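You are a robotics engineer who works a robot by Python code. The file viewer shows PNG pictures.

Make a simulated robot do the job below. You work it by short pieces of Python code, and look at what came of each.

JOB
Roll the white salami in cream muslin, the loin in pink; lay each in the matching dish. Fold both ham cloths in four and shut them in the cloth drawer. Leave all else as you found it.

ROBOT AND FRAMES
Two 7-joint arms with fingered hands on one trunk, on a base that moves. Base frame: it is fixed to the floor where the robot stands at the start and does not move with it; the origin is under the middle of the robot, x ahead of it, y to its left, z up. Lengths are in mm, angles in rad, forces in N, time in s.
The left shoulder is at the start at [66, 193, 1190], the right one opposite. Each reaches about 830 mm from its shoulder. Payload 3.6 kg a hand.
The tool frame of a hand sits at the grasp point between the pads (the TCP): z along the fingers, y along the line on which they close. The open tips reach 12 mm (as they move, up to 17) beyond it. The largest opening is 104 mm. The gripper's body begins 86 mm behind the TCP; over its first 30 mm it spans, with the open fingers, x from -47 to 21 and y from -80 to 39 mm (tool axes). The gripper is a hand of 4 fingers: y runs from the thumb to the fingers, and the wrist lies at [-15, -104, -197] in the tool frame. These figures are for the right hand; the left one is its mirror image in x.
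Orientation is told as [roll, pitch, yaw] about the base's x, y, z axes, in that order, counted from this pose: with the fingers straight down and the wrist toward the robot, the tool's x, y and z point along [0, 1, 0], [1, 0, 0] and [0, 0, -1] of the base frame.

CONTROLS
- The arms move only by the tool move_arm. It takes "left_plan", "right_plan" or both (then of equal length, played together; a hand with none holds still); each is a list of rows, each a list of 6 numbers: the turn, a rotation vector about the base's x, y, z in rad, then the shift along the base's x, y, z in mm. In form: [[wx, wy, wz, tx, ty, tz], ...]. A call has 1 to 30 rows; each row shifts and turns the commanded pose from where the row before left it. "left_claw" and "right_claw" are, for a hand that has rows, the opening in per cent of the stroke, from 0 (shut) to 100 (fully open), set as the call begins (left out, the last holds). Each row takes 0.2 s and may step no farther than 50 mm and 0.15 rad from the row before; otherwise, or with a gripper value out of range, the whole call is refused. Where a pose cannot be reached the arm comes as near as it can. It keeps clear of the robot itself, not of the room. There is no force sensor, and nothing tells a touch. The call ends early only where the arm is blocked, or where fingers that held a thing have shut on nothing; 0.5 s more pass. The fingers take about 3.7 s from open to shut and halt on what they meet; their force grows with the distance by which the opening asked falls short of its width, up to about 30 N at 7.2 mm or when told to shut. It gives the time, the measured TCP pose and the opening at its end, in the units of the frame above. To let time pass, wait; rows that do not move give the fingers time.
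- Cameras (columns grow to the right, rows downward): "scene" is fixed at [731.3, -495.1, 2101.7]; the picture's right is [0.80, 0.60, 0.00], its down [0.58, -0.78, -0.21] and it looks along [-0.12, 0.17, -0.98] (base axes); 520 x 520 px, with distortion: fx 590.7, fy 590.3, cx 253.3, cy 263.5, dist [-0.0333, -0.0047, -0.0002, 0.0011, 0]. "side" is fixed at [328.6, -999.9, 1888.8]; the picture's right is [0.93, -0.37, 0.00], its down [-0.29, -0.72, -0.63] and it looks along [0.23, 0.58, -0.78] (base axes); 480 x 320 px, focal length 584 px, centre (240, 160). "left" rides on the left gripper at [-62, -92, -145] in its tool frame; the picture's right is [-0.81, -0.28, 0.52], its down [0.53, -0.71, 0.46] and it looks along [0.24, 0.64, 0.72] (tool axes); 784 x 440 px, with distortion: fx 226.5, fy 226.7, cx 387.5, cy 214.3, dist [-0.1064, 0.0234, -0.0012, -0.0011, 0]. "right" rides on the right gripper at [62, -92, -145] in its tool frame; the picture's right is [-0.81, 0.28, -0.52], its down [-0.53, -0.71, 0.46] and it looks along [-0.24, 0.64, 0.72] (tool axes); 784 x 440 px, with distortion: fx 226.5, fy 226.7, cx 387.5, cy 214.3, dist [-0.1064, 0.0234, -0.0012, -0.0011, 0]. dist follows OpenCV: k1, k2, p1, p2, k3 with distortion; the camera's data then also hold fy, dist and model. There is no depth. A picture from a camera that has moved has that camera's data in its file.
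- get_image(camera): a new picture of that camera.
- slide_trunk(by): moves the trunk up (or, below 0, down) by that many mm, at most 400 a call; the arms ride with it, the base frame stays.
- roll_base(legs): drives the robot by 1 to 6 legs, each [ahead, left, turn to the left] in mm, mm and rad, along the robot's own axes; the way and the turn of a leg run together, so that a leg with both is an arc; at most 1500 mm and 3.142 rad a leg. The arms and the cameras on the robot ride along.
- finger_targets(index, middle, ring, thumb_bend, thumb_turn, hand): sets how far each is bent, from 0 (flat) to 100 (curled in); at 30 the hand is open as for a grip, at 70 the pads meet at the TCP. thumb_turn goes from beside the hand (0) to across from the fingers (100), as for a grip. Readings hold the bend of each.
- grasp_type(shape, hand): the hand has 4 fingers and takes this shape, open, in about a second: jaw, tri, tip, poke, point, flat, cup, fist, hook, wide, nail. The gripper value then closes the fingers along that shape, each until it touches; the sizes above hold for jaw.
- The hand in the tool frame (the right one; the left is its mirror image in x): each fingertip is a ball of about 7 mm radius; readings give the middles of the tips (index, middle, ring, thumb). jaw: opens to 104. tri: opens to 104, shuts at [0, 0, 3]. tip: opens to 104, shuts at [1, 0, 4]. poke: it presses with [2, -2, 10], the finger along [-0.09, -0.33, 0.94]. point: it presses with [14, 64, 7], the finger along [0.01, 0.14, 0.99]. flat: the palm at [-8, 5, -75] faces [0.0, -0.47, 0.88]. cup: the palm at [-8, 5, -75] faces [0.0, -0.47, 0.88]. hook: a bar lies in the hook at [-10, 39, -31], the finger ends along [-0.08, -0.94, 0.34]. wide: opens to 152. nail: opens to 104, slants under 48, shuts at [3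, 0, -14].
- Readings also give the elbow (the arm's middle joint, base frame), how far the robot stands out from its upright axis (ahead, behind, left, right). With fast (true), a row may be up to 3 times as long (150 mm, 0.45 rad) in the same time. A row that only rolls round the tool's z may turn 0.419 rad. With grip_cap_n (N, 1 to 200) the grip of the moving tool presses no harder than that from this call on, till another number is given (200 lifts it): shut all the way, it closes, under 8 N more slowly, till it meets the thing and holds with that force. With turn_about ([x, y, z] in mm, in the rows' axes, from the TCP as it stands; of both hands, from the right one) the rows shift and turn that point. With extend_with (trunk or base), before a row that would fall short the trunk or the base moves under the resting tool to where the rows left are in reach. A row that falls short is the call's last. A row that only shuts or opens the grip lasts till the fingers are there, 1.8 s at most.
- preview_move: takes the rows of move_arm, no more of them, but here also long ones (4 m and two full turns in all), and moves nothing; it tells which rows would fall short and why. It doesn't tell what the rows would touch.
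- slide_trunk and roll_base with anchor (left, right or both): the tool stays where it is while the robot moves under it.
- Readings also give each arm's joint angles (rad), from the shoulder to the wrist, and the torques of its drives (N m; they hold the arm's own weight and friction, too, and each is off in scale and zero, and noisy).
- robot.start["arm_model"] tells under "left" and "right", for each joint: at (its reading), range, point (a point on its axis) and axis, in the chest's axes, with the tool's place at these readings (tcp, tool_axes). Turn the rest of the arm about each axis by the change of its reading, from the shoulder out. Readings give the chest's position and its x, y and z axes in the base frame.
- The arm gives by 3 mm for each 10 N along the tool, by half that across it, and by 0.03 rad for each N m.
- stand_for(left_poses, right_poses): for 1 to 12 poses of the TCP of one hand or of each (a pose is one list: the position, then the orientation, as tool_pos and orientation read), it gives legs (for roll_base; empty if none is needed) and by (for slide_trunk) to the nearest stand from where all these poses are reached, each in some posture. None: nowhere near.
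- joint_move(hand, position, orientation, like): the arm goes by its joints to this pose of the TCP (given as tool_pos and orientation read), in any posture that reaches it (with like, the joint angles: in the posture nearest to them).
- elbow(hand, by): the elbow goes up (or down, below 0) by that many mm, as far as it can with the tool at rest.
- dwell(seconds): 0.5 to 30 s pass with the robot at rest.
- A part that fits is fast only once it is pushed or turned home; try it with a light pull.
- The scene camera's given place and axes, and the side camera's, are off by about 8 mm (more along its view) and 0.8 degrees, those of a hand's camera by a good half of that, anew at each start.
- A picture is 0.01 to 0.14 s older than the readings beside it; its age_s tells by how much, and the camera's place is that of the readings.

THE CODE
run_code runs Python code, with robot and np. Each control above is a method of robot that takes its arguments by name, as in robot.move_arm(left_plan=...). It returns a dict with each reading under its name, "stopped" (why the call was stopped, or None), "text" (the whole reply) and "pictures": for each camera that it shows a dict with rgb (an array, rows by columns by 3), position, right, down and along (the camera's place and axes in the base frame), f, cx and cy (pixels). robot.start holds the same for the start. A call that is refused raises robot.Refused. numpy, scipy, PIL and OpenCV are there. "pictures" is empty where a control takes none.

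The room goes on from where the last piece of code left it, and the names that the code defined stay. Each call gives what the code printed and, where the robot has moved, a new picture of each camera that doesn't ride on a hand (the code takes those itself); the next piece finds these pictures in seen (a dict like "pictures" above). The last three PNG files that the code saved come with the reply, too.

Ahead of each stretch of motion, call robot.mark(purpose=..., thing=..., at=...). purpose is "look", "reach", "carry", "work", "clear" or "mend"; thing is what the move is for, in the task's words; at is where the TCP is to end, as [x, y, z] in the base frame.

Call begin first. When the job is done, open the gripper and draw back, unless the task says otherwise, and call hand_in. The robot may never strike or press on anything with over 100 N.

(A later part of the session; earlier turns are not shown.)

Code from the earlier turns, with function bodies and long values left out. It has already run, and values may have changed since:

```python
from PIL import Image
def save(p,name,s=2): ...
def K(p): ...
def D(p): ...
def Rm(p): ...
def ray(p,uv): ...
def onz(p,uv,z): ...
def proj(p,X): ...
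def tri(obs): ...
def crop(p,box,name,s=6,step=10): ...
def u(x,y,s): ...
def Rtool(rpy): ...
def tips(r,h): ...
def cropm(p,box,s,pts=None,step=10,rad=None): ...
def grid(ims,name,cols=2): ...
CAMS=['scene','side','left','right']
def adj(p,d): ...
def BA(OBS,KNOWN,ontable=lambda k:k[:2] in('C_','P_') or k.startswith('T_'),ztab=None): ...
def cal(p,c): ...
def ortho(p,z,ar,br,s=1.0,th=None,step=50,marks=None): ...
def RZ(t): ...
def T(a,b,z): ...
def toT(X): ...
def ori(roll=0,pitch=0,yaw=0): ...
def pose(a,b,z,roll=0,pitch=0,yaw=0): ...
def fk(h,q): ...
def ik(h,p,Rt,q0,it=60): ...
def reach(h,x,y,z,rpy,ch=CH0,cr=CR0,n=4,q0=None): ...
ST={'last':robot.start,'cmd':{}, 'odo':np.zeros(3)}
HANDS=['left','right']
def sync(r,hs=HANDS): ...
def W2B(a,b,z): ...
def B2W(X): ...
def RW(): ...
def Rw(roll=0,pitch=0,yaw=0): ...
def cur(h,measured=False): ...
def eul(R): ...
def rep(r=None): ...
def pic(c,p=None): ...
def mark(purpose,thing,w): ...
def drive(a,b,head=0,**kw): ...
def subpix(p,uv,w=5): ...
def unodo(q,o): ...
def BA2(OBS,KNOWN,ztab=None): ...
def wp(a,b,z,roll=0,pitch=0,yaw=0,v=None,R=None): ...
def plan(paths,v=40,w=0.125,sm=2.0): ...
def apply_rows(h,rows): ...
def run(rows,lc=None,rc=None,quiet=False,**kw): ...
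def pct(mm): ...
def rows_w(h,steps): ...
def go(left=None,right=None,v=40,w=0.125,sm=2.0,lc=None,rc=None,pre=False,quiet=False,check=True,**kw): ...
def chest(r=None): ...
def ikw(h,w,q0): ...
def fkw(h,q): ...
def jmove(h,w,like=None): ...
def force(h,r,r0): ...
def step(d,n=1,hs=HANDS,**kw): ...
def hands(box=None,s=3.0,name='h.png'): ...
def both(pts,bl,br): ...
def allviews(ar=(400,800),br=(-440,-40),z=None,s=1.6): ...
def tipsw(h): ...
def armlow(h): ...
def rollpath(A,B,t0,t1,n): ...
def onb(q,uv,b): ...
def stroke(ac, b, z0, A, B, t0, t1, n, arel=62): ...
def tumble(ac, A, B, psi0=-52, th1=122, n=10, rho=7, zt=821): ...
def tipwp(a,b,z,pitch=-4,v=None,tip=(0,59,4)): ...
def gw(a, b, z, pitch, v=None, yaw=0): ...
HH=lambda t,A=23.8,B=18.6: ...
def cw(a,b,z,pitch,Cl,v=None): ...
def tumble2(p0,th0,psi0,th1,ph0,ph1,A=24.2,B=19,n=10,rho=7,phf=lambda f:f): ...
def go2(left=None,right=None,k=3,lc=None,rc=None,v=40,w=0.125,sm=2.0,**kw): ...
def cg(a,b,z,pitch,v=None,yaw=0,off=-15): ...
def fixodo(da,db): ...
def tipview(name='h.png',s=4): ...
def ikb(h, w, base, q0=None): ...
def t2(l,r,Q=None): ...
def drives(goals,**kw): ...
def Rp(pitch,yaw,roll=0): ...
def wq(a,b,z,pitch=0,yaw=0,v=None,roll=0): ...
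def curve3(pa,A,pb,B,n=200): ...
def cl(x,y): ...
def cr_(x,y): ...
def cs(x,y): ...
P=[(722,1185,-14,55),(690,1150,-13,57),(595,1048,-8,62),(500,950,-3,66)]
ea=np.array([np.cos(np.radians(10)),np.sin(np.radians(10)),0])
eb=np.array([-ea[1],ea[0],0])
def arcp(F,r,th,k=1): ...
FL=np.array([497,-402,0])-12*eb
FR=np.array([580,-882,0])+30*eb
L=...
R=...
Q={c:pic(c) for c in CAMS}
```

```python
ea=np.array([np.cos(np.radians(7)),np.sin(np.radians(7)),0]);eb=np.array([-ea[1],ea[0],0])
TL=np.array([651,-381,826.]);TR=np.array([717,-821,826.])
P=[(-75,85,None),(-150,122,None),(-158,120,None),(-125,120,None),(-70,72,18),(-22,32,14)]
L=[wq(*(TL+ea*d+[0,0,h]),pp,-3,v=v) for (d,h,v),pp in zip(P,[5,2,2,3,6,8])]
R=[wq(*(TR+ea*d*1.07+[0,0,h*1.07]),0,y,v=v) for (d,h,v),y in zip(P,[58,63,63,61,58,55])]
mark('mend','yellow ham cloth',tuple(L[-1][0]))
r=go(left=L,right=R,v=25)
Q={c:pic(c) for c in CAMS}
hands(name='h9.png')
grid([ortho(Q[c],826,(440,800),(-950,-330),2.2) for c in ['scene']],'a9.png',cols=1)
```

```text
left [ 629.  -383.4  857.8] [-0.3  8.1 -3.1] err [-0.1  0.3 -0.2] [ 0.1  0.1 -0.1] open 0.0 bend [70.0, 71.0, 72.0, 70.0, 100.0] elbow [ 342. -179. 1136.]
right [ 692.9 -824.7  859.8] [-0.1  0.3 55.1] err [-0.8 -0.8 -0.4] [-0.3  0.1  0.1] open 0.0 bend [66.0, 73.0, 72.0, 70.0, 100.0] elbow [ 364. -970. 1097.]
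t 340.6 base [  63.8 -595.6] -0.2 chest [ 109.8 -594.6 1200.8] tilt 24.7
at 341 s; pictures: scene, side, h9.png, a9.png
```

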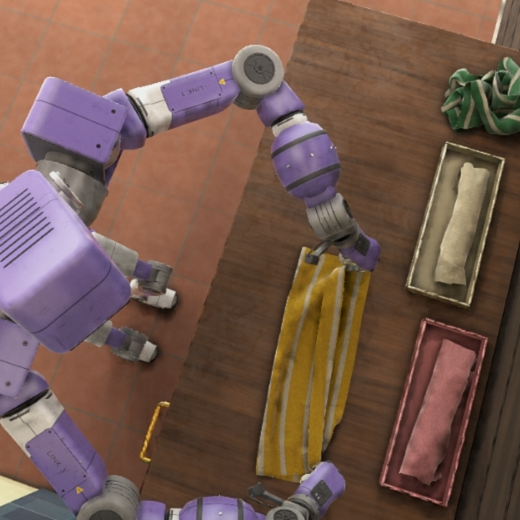

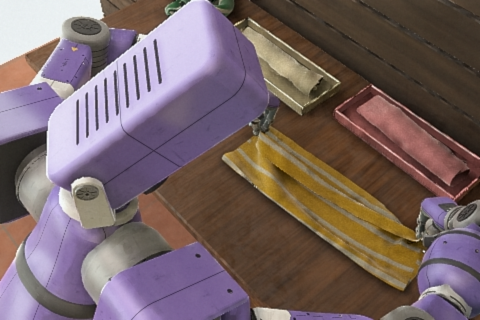

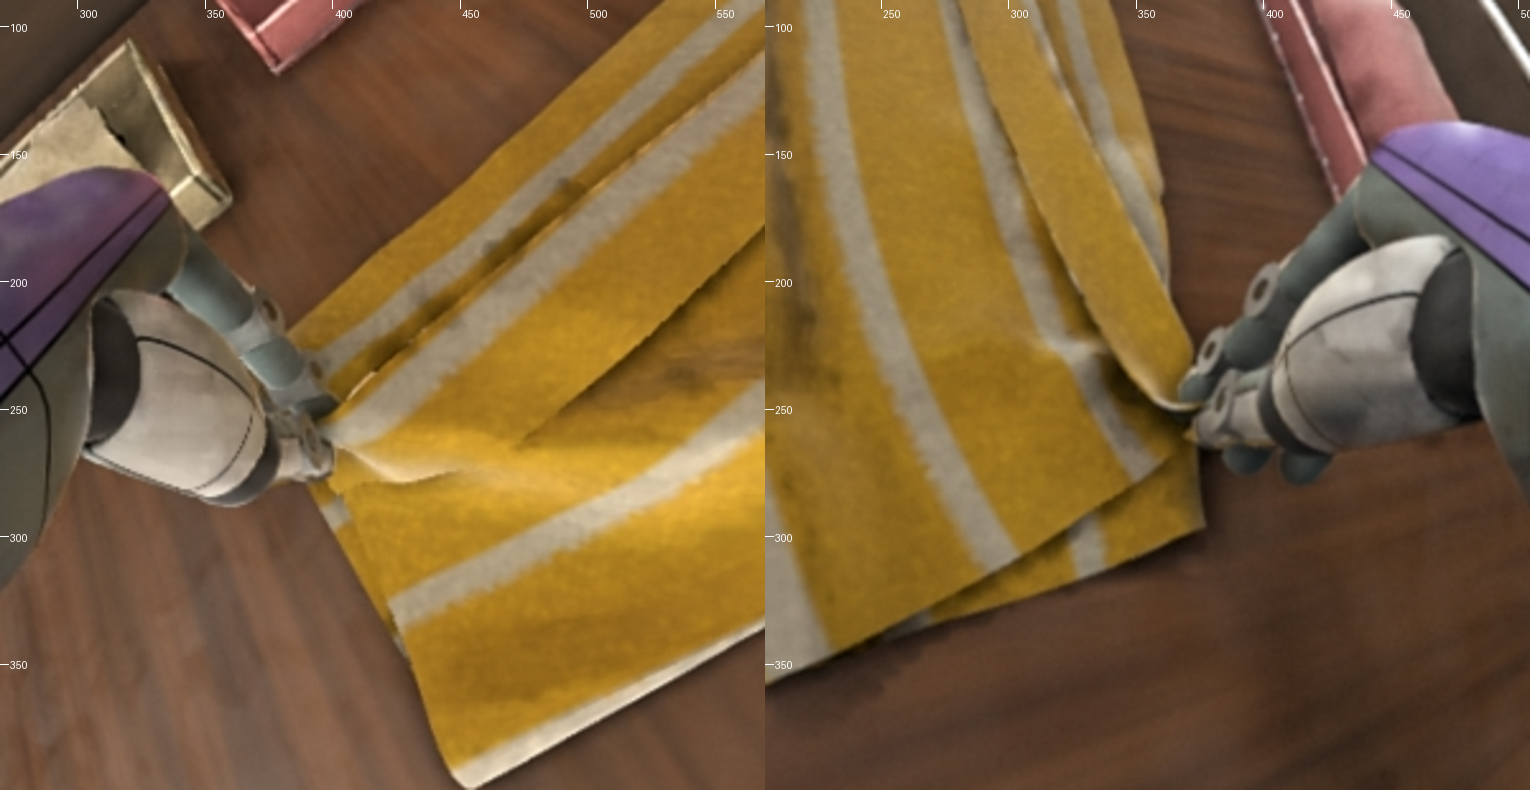

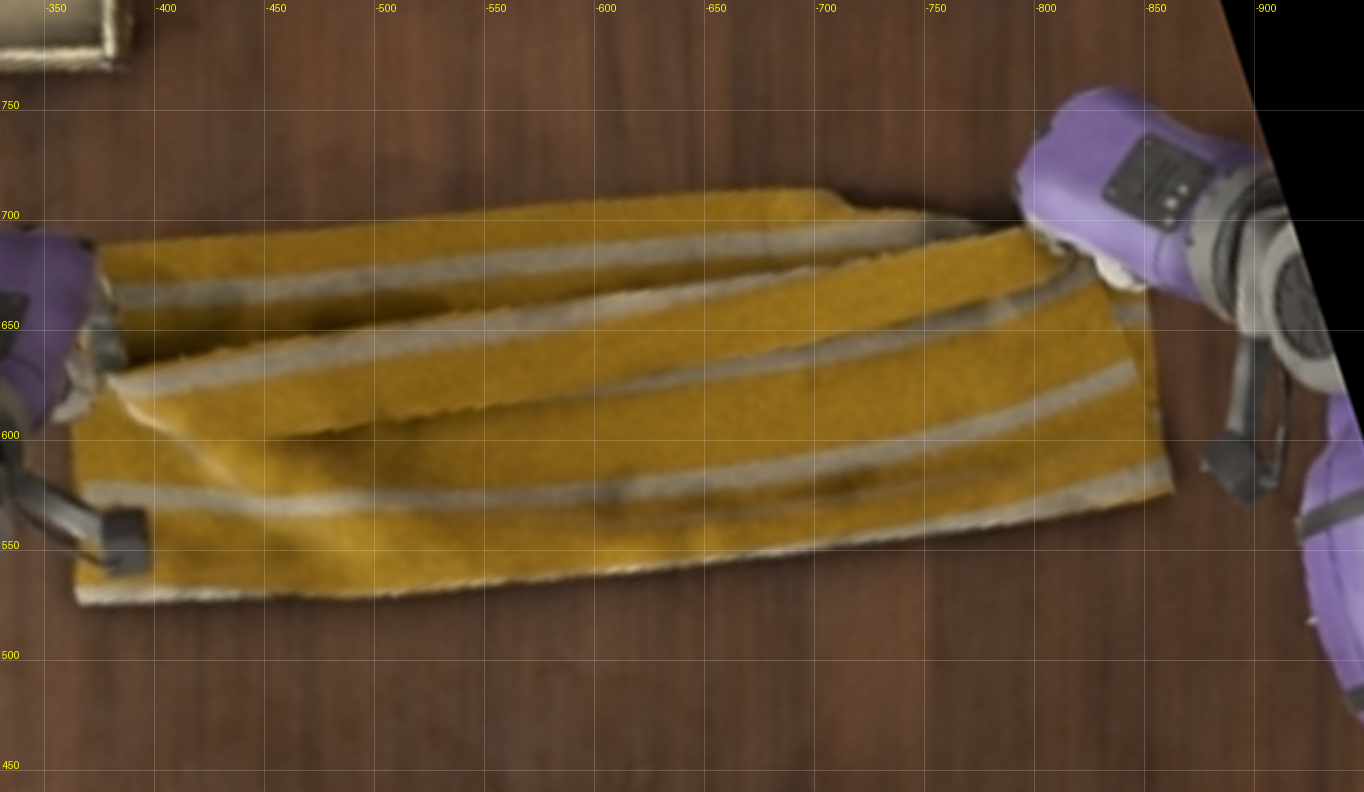

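```python
L=[wq(650,-379,846,8,-3,v=12),wq(663,-377,838,8,-3,v=8)]
R=[wq(714,-823,847,0,55,v=12),wq(727,-821,838,0,55,v=8)]
mark('work','yellow ham cloth',tuple(L[-1][0]))
r=go(left=L,right=R,quiet=True)
mark('clear','yellow ham cloth',(690,-370,890))
r=run({'left':rows_w('left',[(0,0,0),(2,0,0),(3,0,0),(3,1,1),(3,1,3),(3,1,8),(3,1,14),(2,1,14),(1,0,8)]),
       'right':rows_w('right',[(0,0,0),(1,0,0),(1,0,0),(1,0,1),(1,0,3),(0,0,8),(-1,-2,14),(-2,-3,14),(-2,-3,8)])},lc=38,rc=38)
Q={c:pic(c) for c in CAMS}
hands(name='h10.png')
grid([ortho(Q[c],826,(440,800),(-950,-330),2.2) for c in ['scene']],'a10.png',cols=1)
```

```text
left [ 682.1 -372.   885.8] [-0.3  8.  -3.1] err [-0.9 -0.  -0.2] [ 0.1  0.  -0.1] open 41.0 bend [55.0, 54.0, 55.0, 53.0, 100.0] elbow [ 365. -202. 1146.]
right [ 724.6 -829.9  885.3] [-0.1  0.3 55. ] err [-1.4 -0.9 -0.7] [-0.3  0.1  0. ] open 40.5 bend [55.0, 55.0, 55.0, 54.0, 100.0] elbow [ 390. -938. 1115.]
t 345.8 base [  63.8 -595.7] -0.2 chest [ 109.7 -594.6 1200.8] tilt 24.7
at 346 s; pictures: scene, side, h10.png, a10.png
```

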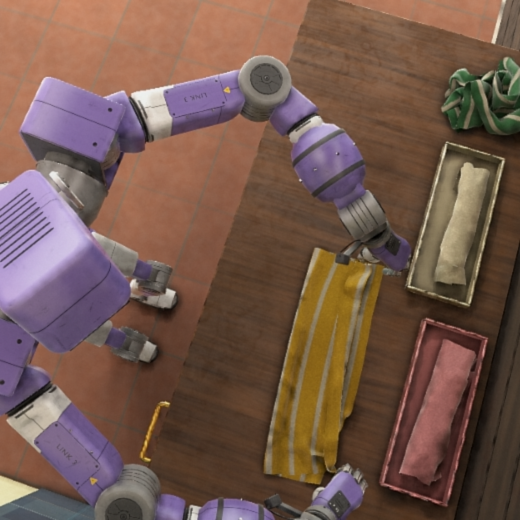

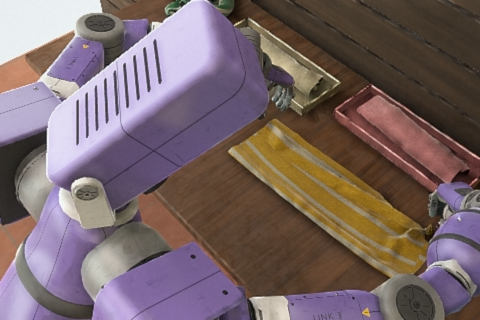

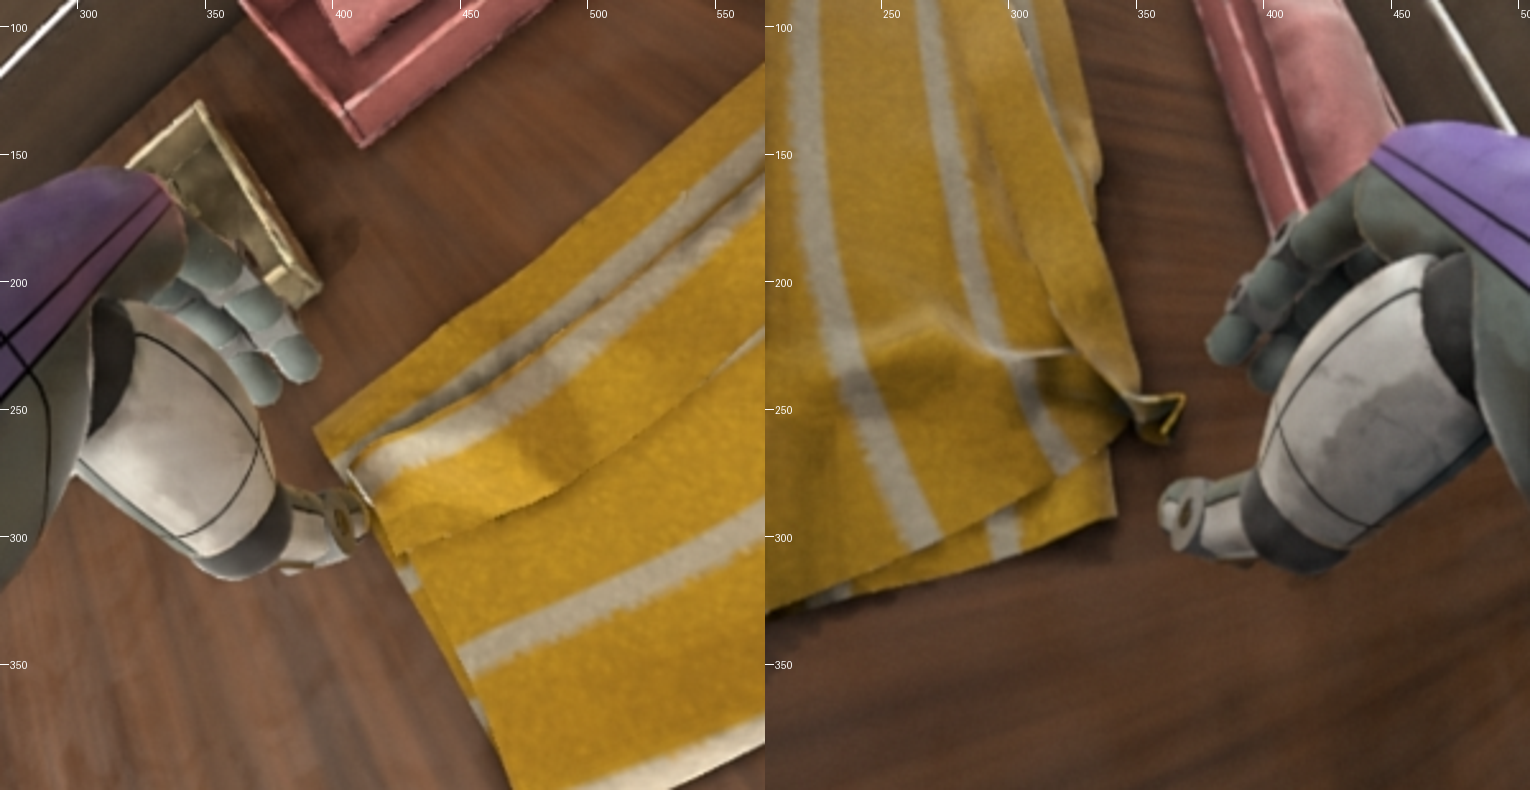

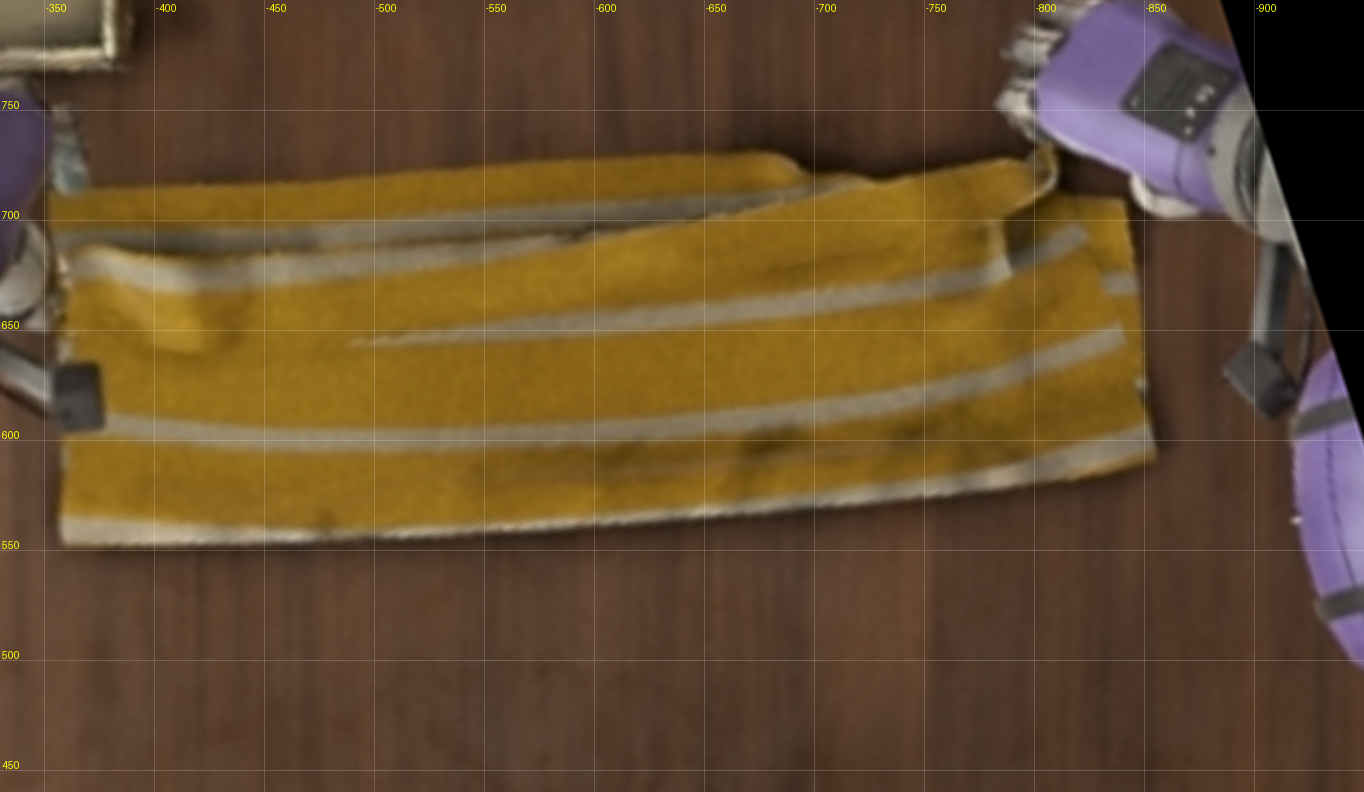

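```python
grid([ortho(Q['left'],825,(530,760),(-640,-330),2.7,step=25),ortho(Q['right'],825,(530,760),(-900,-590),2.7,step=25),ortho(Q['side'],825,(530,760),(-640,-330),2.7,step=25),ortho(Q['side'],825,(530,760),(-900,-590),2.7,step=25)],'a11.png',cols=2)
grid([cropm(Q['right'],(270,170,400,310),6,step=10),cropm(Q['side'],(370,190,450,280),9,step=10)],'c11.png')
```

```text
at 346 s; pictures: a11.png, c11.png
```

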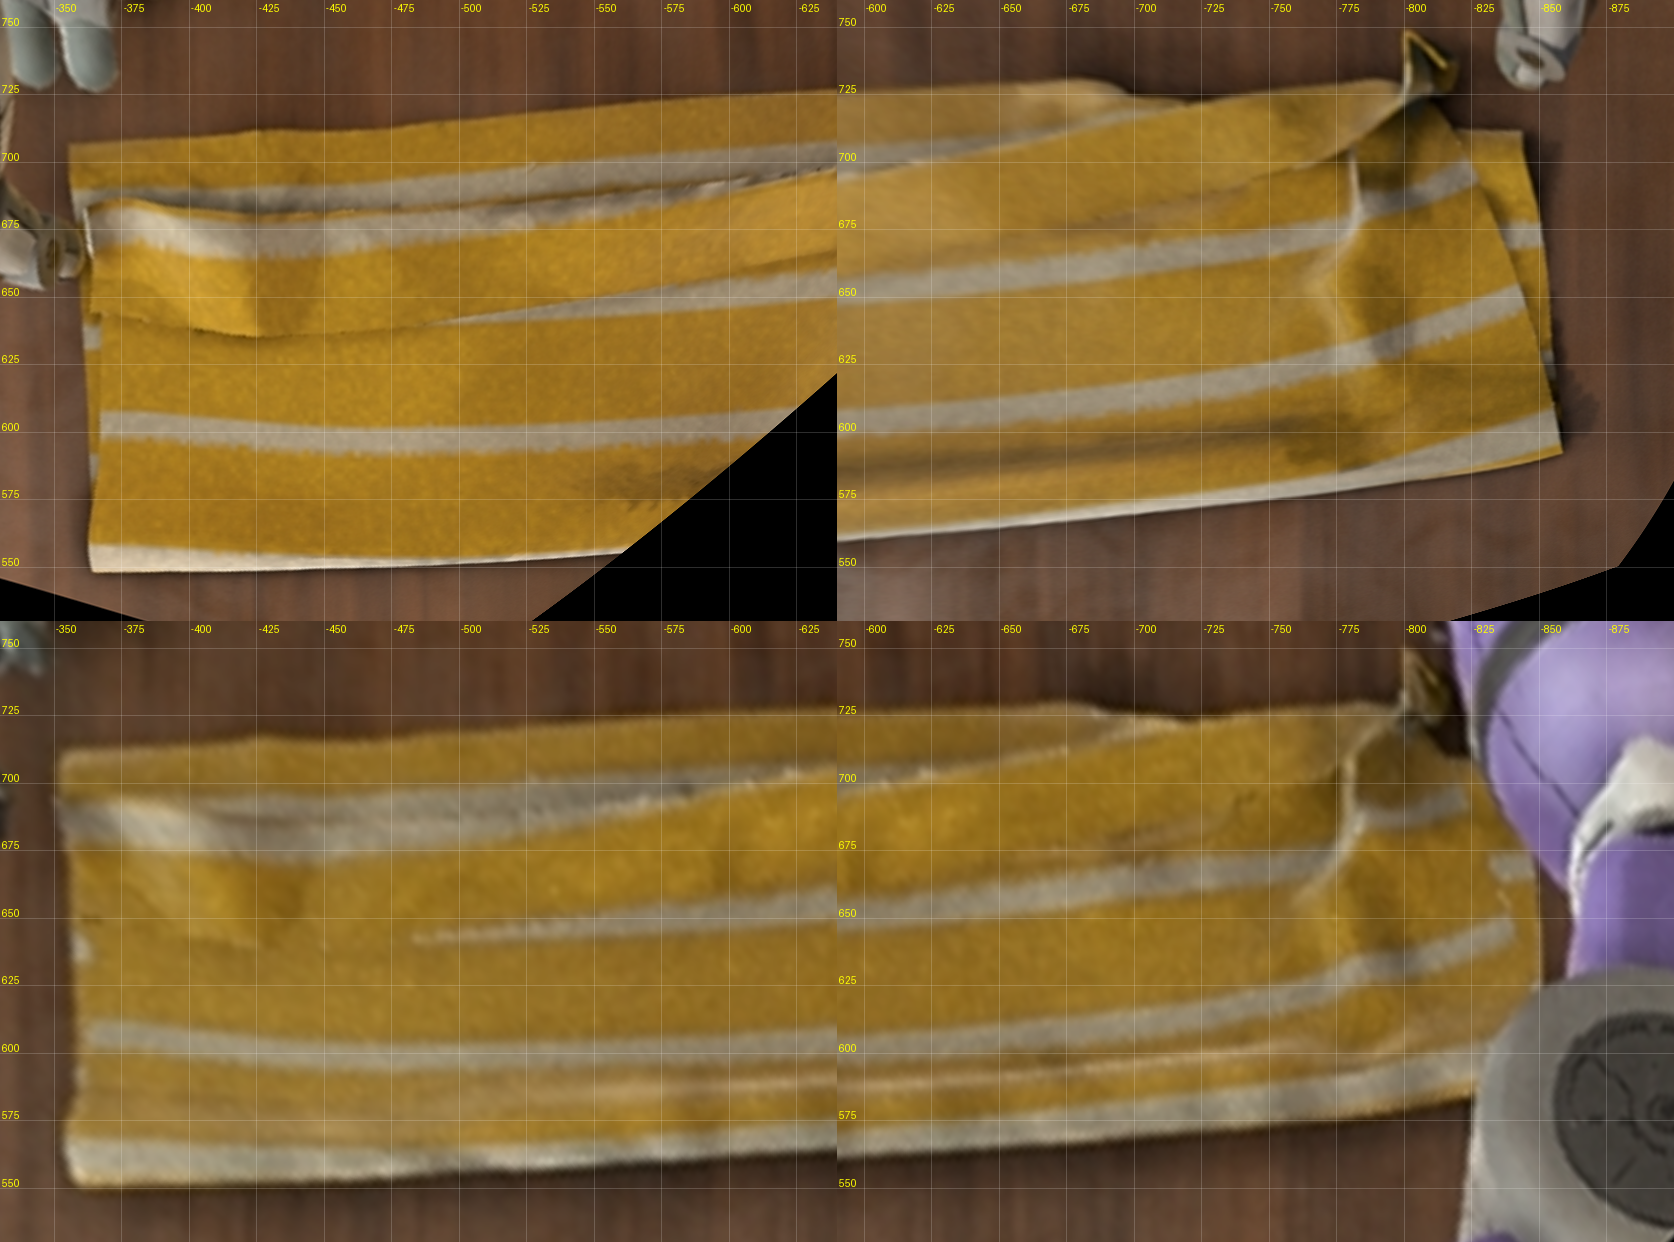

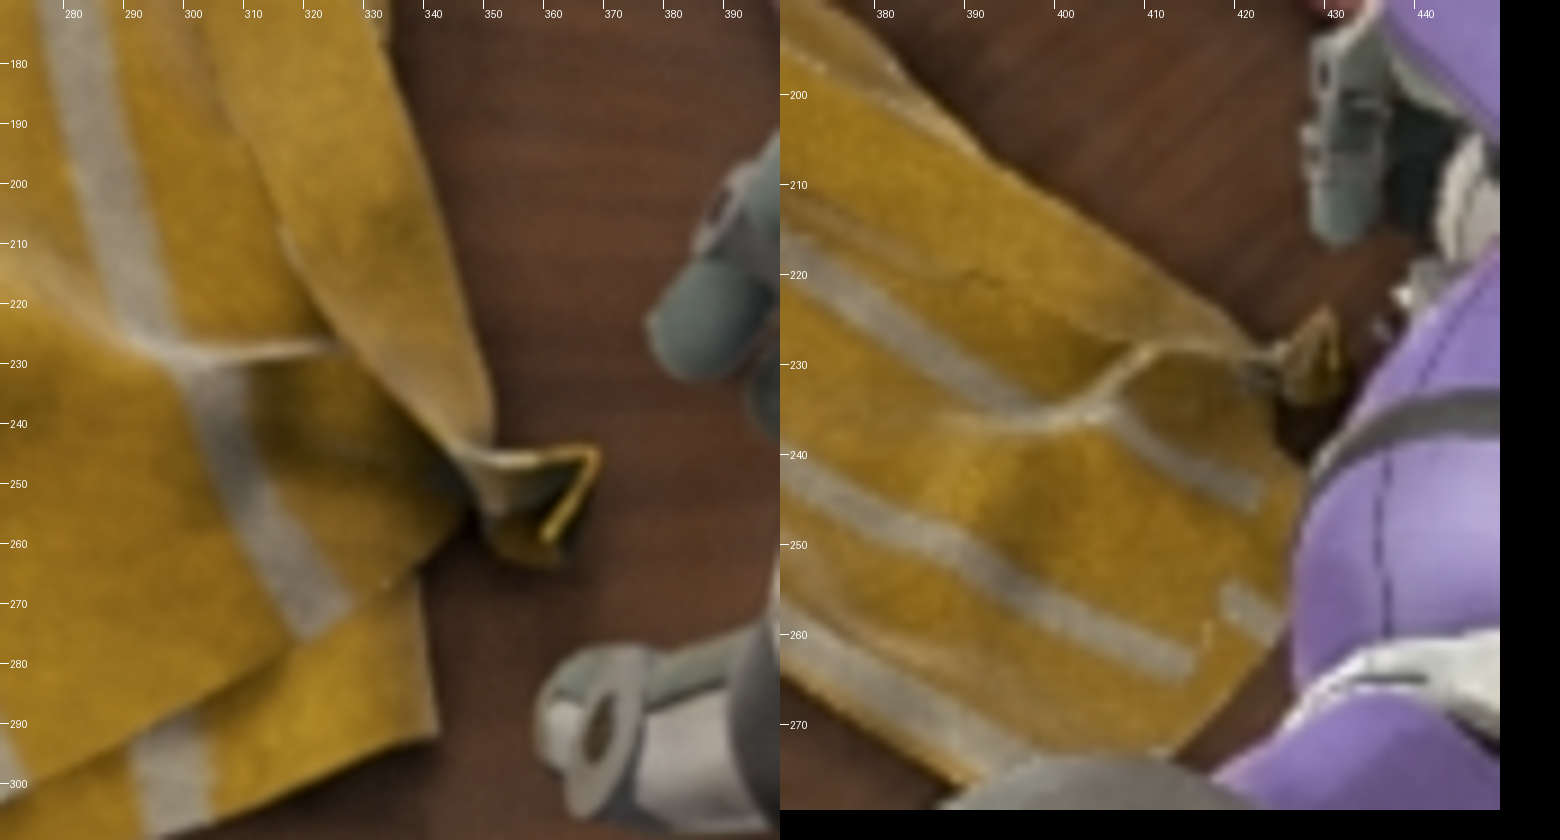

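```python
mark('mend','yellow ham cloth',(633,-465,831))
L=[wp(655,-425,885,0,3,0),wp(633,-465,862,0,-0.5,0,v=20),wp(633,-465,840,0,-0.5,0,v=12),wp(633,-465,831,0,-0.5,0,v=6)]
R=[wp(695,-750,890,0,0,30),wp(671,-682,862,0,-0.5,9,v=20),wp(671,-682,840,0,-0.5,9,v=12),wp(671,-682,831,0,-0.5,9,v=6)]
r=go(left=L,right=R,lc=16,rc=16,v=30)
Q=tipview('h12.png')
print(tipsw('left').round(),tipsw('right').round())
```

```text
left [ 633.4 -465.5  833.4] [-0.  -0.9  0.1] err [ 0.4 -0.5  2.4] [ 0.  -0.4  0.1] open 17.3 bend [65.0, 64.0, 64.0, 63.0, 100.0] elbow [ 368. -220. 1105.]
right [ 670.4 -682.7  833.2] [ 0.1 -0.6  9.1] err [-0.6 -0.7  2.2] [ 0.1 -0.1  0.1] open 15.9 bend [64.0, 64.0, 63.0, 64.0, 100.0] elbow [ 384. -931. 1086.]
t 348.8 base [  63.8 -595.7] -0.2 chest [ 108.9 -594.7 1201.3] tilt 24.6
[[ 649. -471.  830.]
 [ 648. -454.  829.]
 [ 650. -438.  834.]
 [ 617. -465.  830.]] [[ 684. -674.  829.]
 [ 687. -691.  829.]
 [ 690. -708.  832.]
 [ 653. -685.  831.]]
at 349 s; pictures: scene, side, h12.png
```

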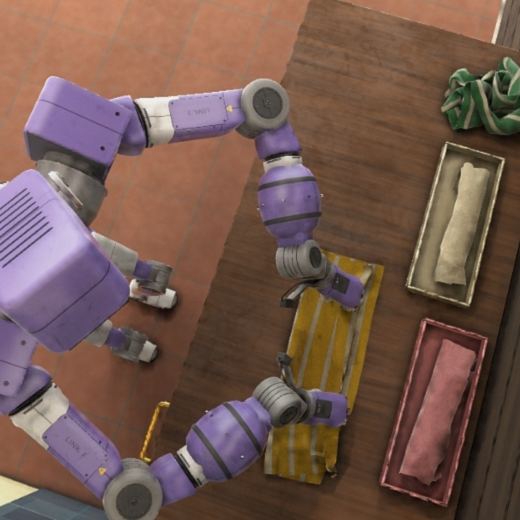

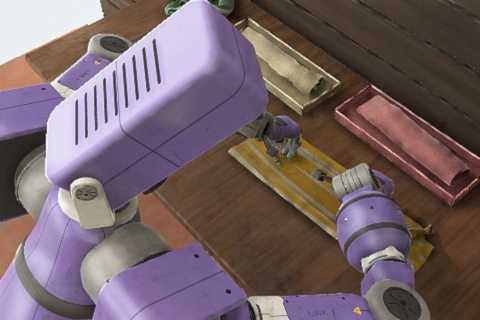

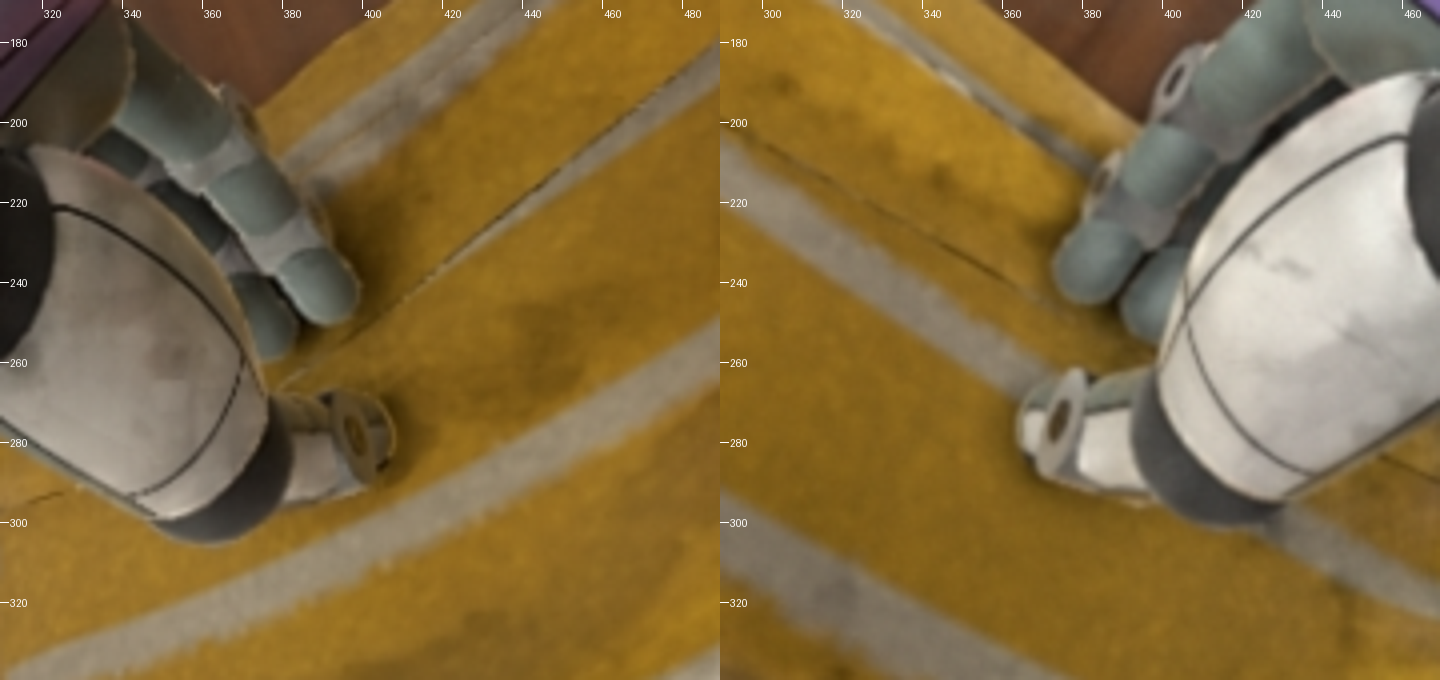

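```python
def spread(dl,dr,n,lc,rc,dp=0,dz=0):
    rows={}
    for h,d in (('left',dl),('right',dr)):
        if d is None: continue
        p,R=cur(h);y=R[:,1].copy();y[2]=0;y/=np.linalg.norm(y)
        ax=np.cross([0,0,1.],y)
        rows[h]=[[float(x) for x in np.r_[RW()@ax*(np.radians(dp)/2 if i<2 else 0),RW()@(y*d/n+[0,0,dz/2 if i<2 else 0])]] for i in range(n)]
    return run(rows,lc=lc,rc=rc)
r=spread(18,18,7,51,51,dp=-1.2,dz=-0.5)
Q=tipview('h13.png')
print(tipsw('left').round(),tipsw('right').round())
```

```text
left [ 650.2 -465.3  832. ] [-0.  -1.9  0. ] err [-0.8 -0.3  1.5] [ 0.  -0.2  0. ] open 27.3 bend [62.0, 57.0, 58.0, 65.0, 100.0] elbow [ 374. -227. 1106.]
right [ 688.3 -679.4  831.2] [ 0.2 -1.6  9.1] err [-0.5 -0.2  0.7] [0.2 0.1 0.1] open 22.7 bend [66.0, 61.0, 63.0, 65.0, 100.0] elbow [ 389. -920. 1083.]
t 350.7 base [  63.8 -595.7] -0.2 chest [ 109.3 -594.6 1201. ] tilt 24.6
[[ 669. -470.  829.]
 [ 675. -455.  830.]
 [ 673. -437.  833.]
 [ 643. -467.  832.]] [[ 701. -671.  830.]
 [ 709. -687.  828.]
 [ 710. -704.  831.]
 [ 681. -680.  831.]]
at 351 s; pictures: scene, side, h13.png
```

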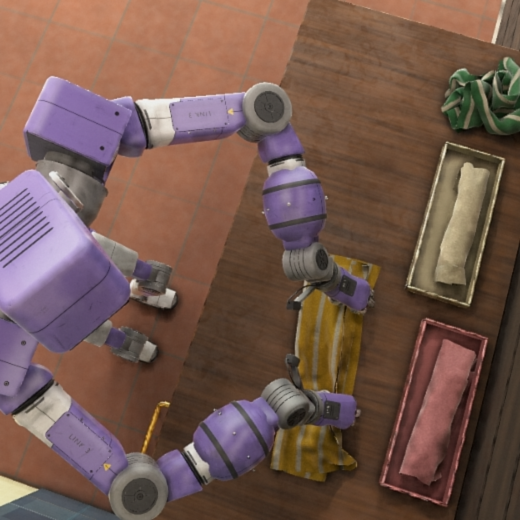

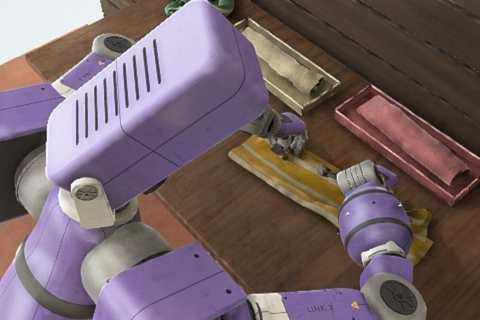

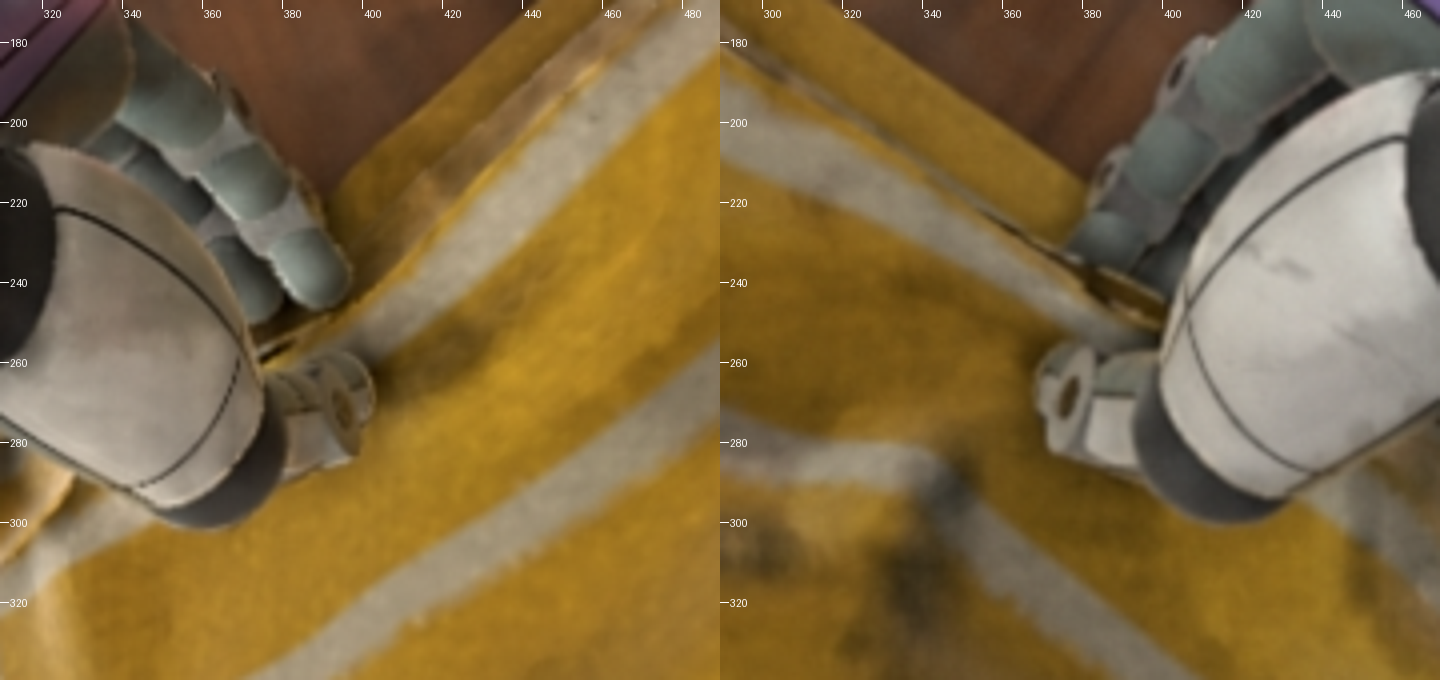

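```python
print(ST['last']['text'][:1200])
Q={c:pic(c) for c in CAMS}
grid([ortho(Q[c],826,(520,800),(-920,-330),1.5) for c in ['scene','side','left','right']],'a14.png',cols=2)
```

```text
time: 350.7
left_tool_pos: [763.9, -218.4, 832.0]
left_orientation: [0.0, -0.033, 0.328]
left_opening: 27.3
left_shape: jaw
left_bend: [62.0, 57.0, 58.0, 65.0, 100.0]
left_fingertips: [[-5.1, 18.3, 3.3], [10.7, 24.4, 3.2], [28.0, 23.2, -0.4], [-1.3, -6.8, 0.1]]
left_joint angles: [1.695, 0.689, -1.646, 1.67, 0.604, -1.04, 1.302]
left_joint torques: [18.84, 0.75, 4.08, 0.22, -0.23, 0.18, 0.12]
left_elbow: [426.0, -82.0, 1106.0]
right_tool_pos: [868.9, -408.8, 831.2]
right_orientation: [0.003, -0.028, 0.487]
right_opening: 22.7
right_shape: jaw
right_bend: [66.0, 61.0, 63.0, 65.0, 100.0]
right_fingertips: [[5.9, 14.0, 1.7], [-10.4, 19.6, 3.5], [-28.1, 17.5, 0.8], [0.7, -7.6, 0.1]]
right_joint angles: [1.625, 0.525, -1.494, 1.433, 0.691, -0.951, 0.983]
right_joint torques: [14.93, 0.38, 5.77, 1.51, -0.1, 0.18, 0.01]
right_elbow: [663.0, -733.0, 1083.0]
left joints allow a turn about the tool's z of: [0.698, -2.094]
right joints allow a turn about the tool's z of: [1.571, -1.396]
trunk travel left (down, up): [-424.0, 112.0]
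robot x, y, heading: [250.7, -530.7, 0.325]
stands out: [690.0, 260.0, 440.0, 390.0]
chest position: [293.4, -515.0, 1201.0]
chest axes: [[0.8519, 0.285, -0.4394],
at 351 s; pictures: a14.png
```

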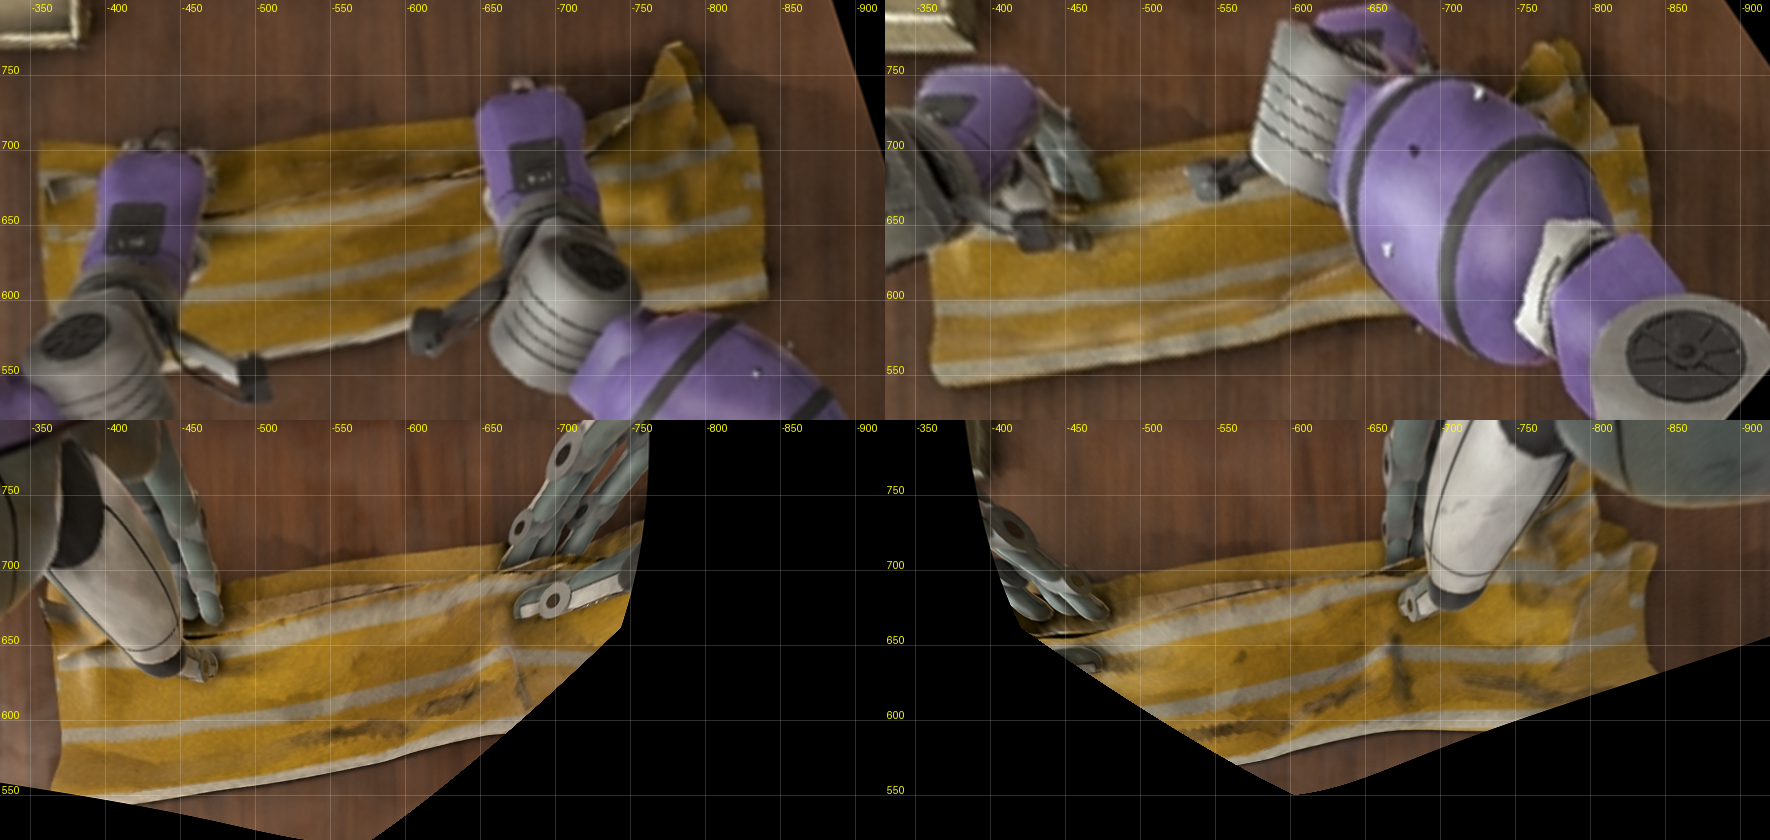

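```python
r=spread(10,8,8,70,70,dp=1.6,dz=2.6)
Q=tipview('h15.png')
print(tipsw('left').round(),tipsw('right').round())
Q={c:pic(c) for c in CAMS}
grid([ortho(Q[c],826,(520,800),(-920,-330),1.5) for c in ['scene','side','left','right']],'a15.png',cols=2)
```

```text
left [ 660.6 -465.4  833.5] [ 0.1 -0.1  0. ] err [-0.4 -0.4  0.4] [ 0.1 -0.   0. ] open 72.6 bend [42.0, 42.0, 42.0, 43.0, 99.0] elbow [ 379. -234. 1108.]
right [ 695.8 -678.   833.5] [ 0.1 -0.1  9.1] err [-0.9 -0.1  0.4] [0.1 0.  0.1] open 72.1 bend [42.0, 42.0, 42.0, 43.0, 99.0] elbow [ 394. -911. 1086.]
t 353.3 base [  63.8 -595.7] -0.2 chest [ 109.8 -594.6 1200.9] tilt 24.7
[[ 704. -471.  829.]
 [ 705. -454.  830.]
 [ 704. -437.  834.]
 [ 616. -465.  831.]] [[ 739. -664.  830.]
 [ 741. -682.  829.]
 [ 744. -699.  833.]
 [ 652. -685.  831.]]
at 353 s; pictures: scene, side, h15.png, a15.png
```

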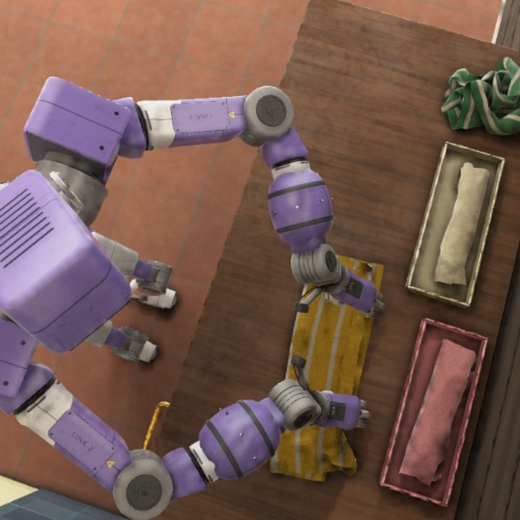

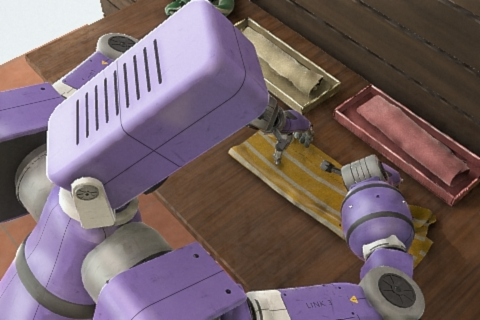

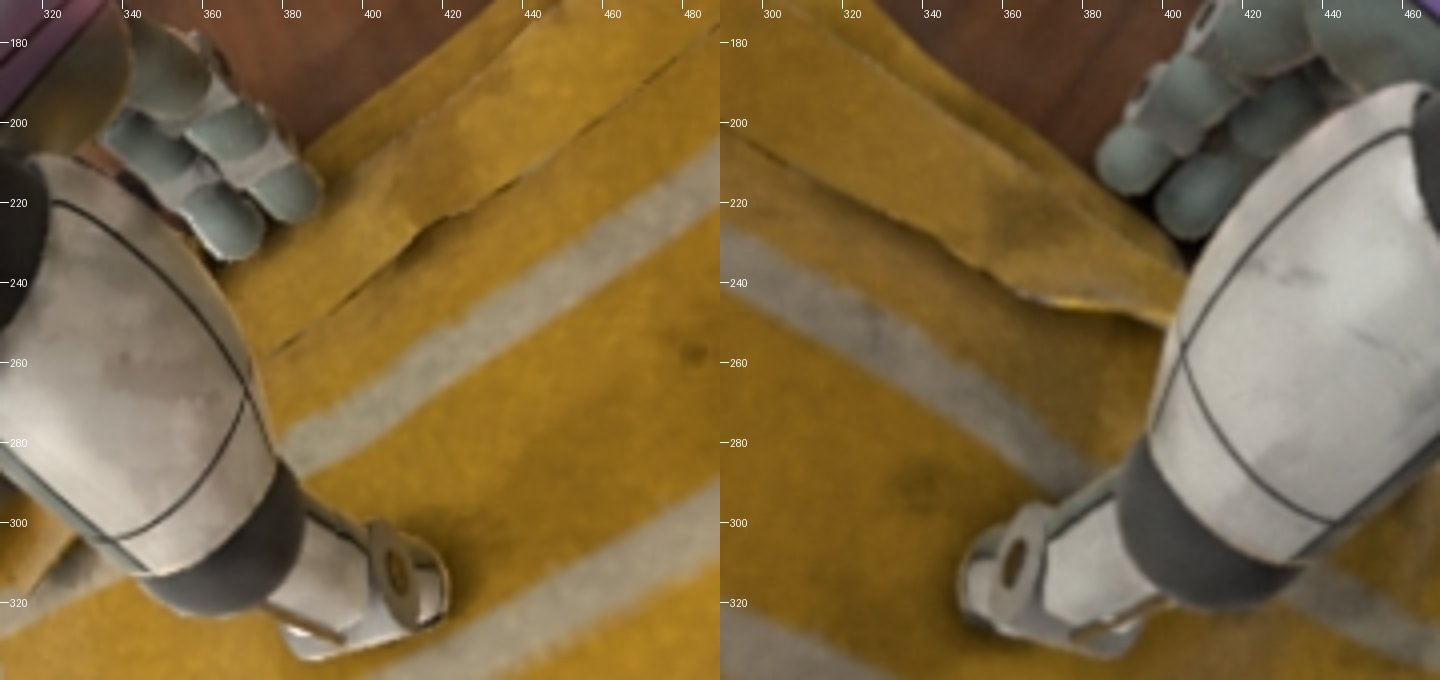

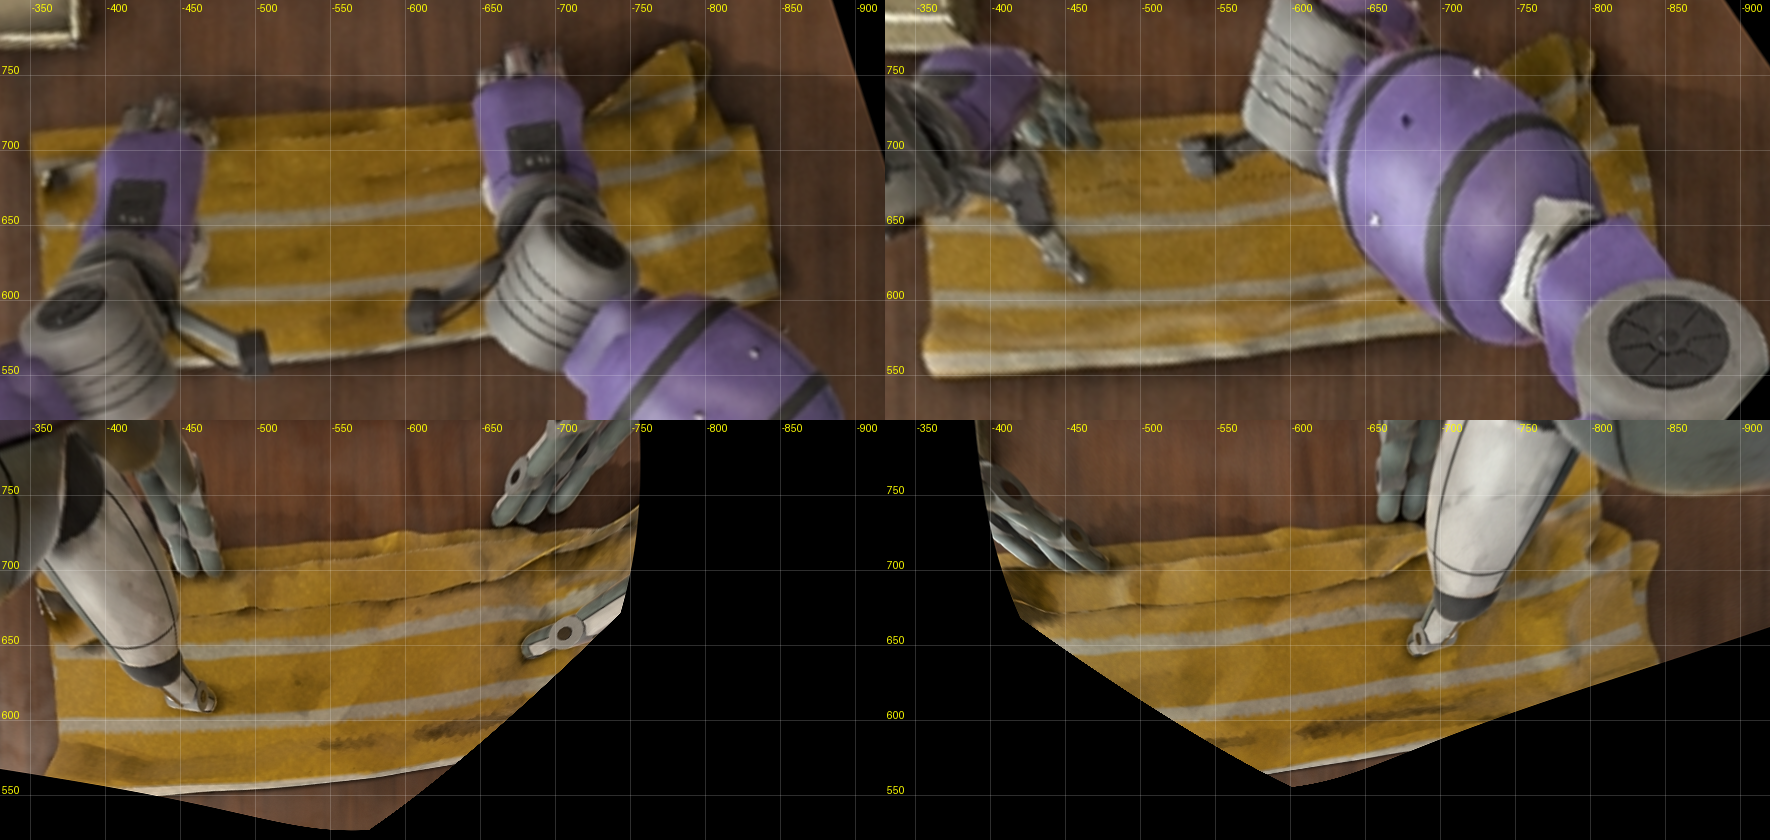

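```python
def idx(h,a,b,z,pitch,yaw,op,v=None,roll=0):
    # pose with the index tip's middle at (a,b,z)
    R=Rw(roll,pitch,yaw);t=np.array([6 if h=='right' else -6,op*1.04/2+7,4.0])
    return (np.array([a,b,z],float)-R@t,R,v)
mark('mend','yellow ham cloth',(705,-760,838))
L=[wp(658,-462,860,0,0,0,v=14),wp(620,-330,920,0,0,-20),wp(600,-230,940,0,0,-30)]
R=[wp(696,-680,858,0,0,10,v=14),idx('right',722,-745,862,3,28,40),idx('right',726,-752,848,3,30,40,v=12)]
r=go2(left=L,right=R,k=2,lc=40,rc=40)
Q={c:pic(c) for c in CAMS}
print(tipsw('right').round())
grid([ortho(Q[c],826,(520,800),(-920,-330),1.5) for c in ['scene','side','left','right']],'a16.png',cols=2)
cropm(Q['right'],(200,60,480,340),3.5,step=20).save('h16.png')
```

```text
11 rows: every row is in reach
left [ 599.3 -230.3  939.9] [  0.    0.1 -29.8] err [-0.7 -0.3 -0.1] [0.1 0.1 0.2] open 41.9 bend [54.0, 54.0, 54.0, 52.0, 100.0] elbow [ 235. -107. 1175.]
right [ 704.8 -771.1  853.6] [ 0.3  2.9 29.7] err [-0.4 -0.1  0.2] [ 0.3  0.1 -0.3] open 40.8 bend [54.0, 54.0, 54.0, 54.0, 100.0] elbow [ 377. -959. 1111.]
t 356.5 base [  63.8 -595.7] -0.2 chest [ 110.  -594.6 1199.9] tilt 24.7
[[ 726. -752.  849.]
 [ 734. -767.  848.]
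 [ 744. -782.  851.]
 [ 680. -786.  852.]]
at 356 s; pictures: scene, side, a16.png, h16.png
```

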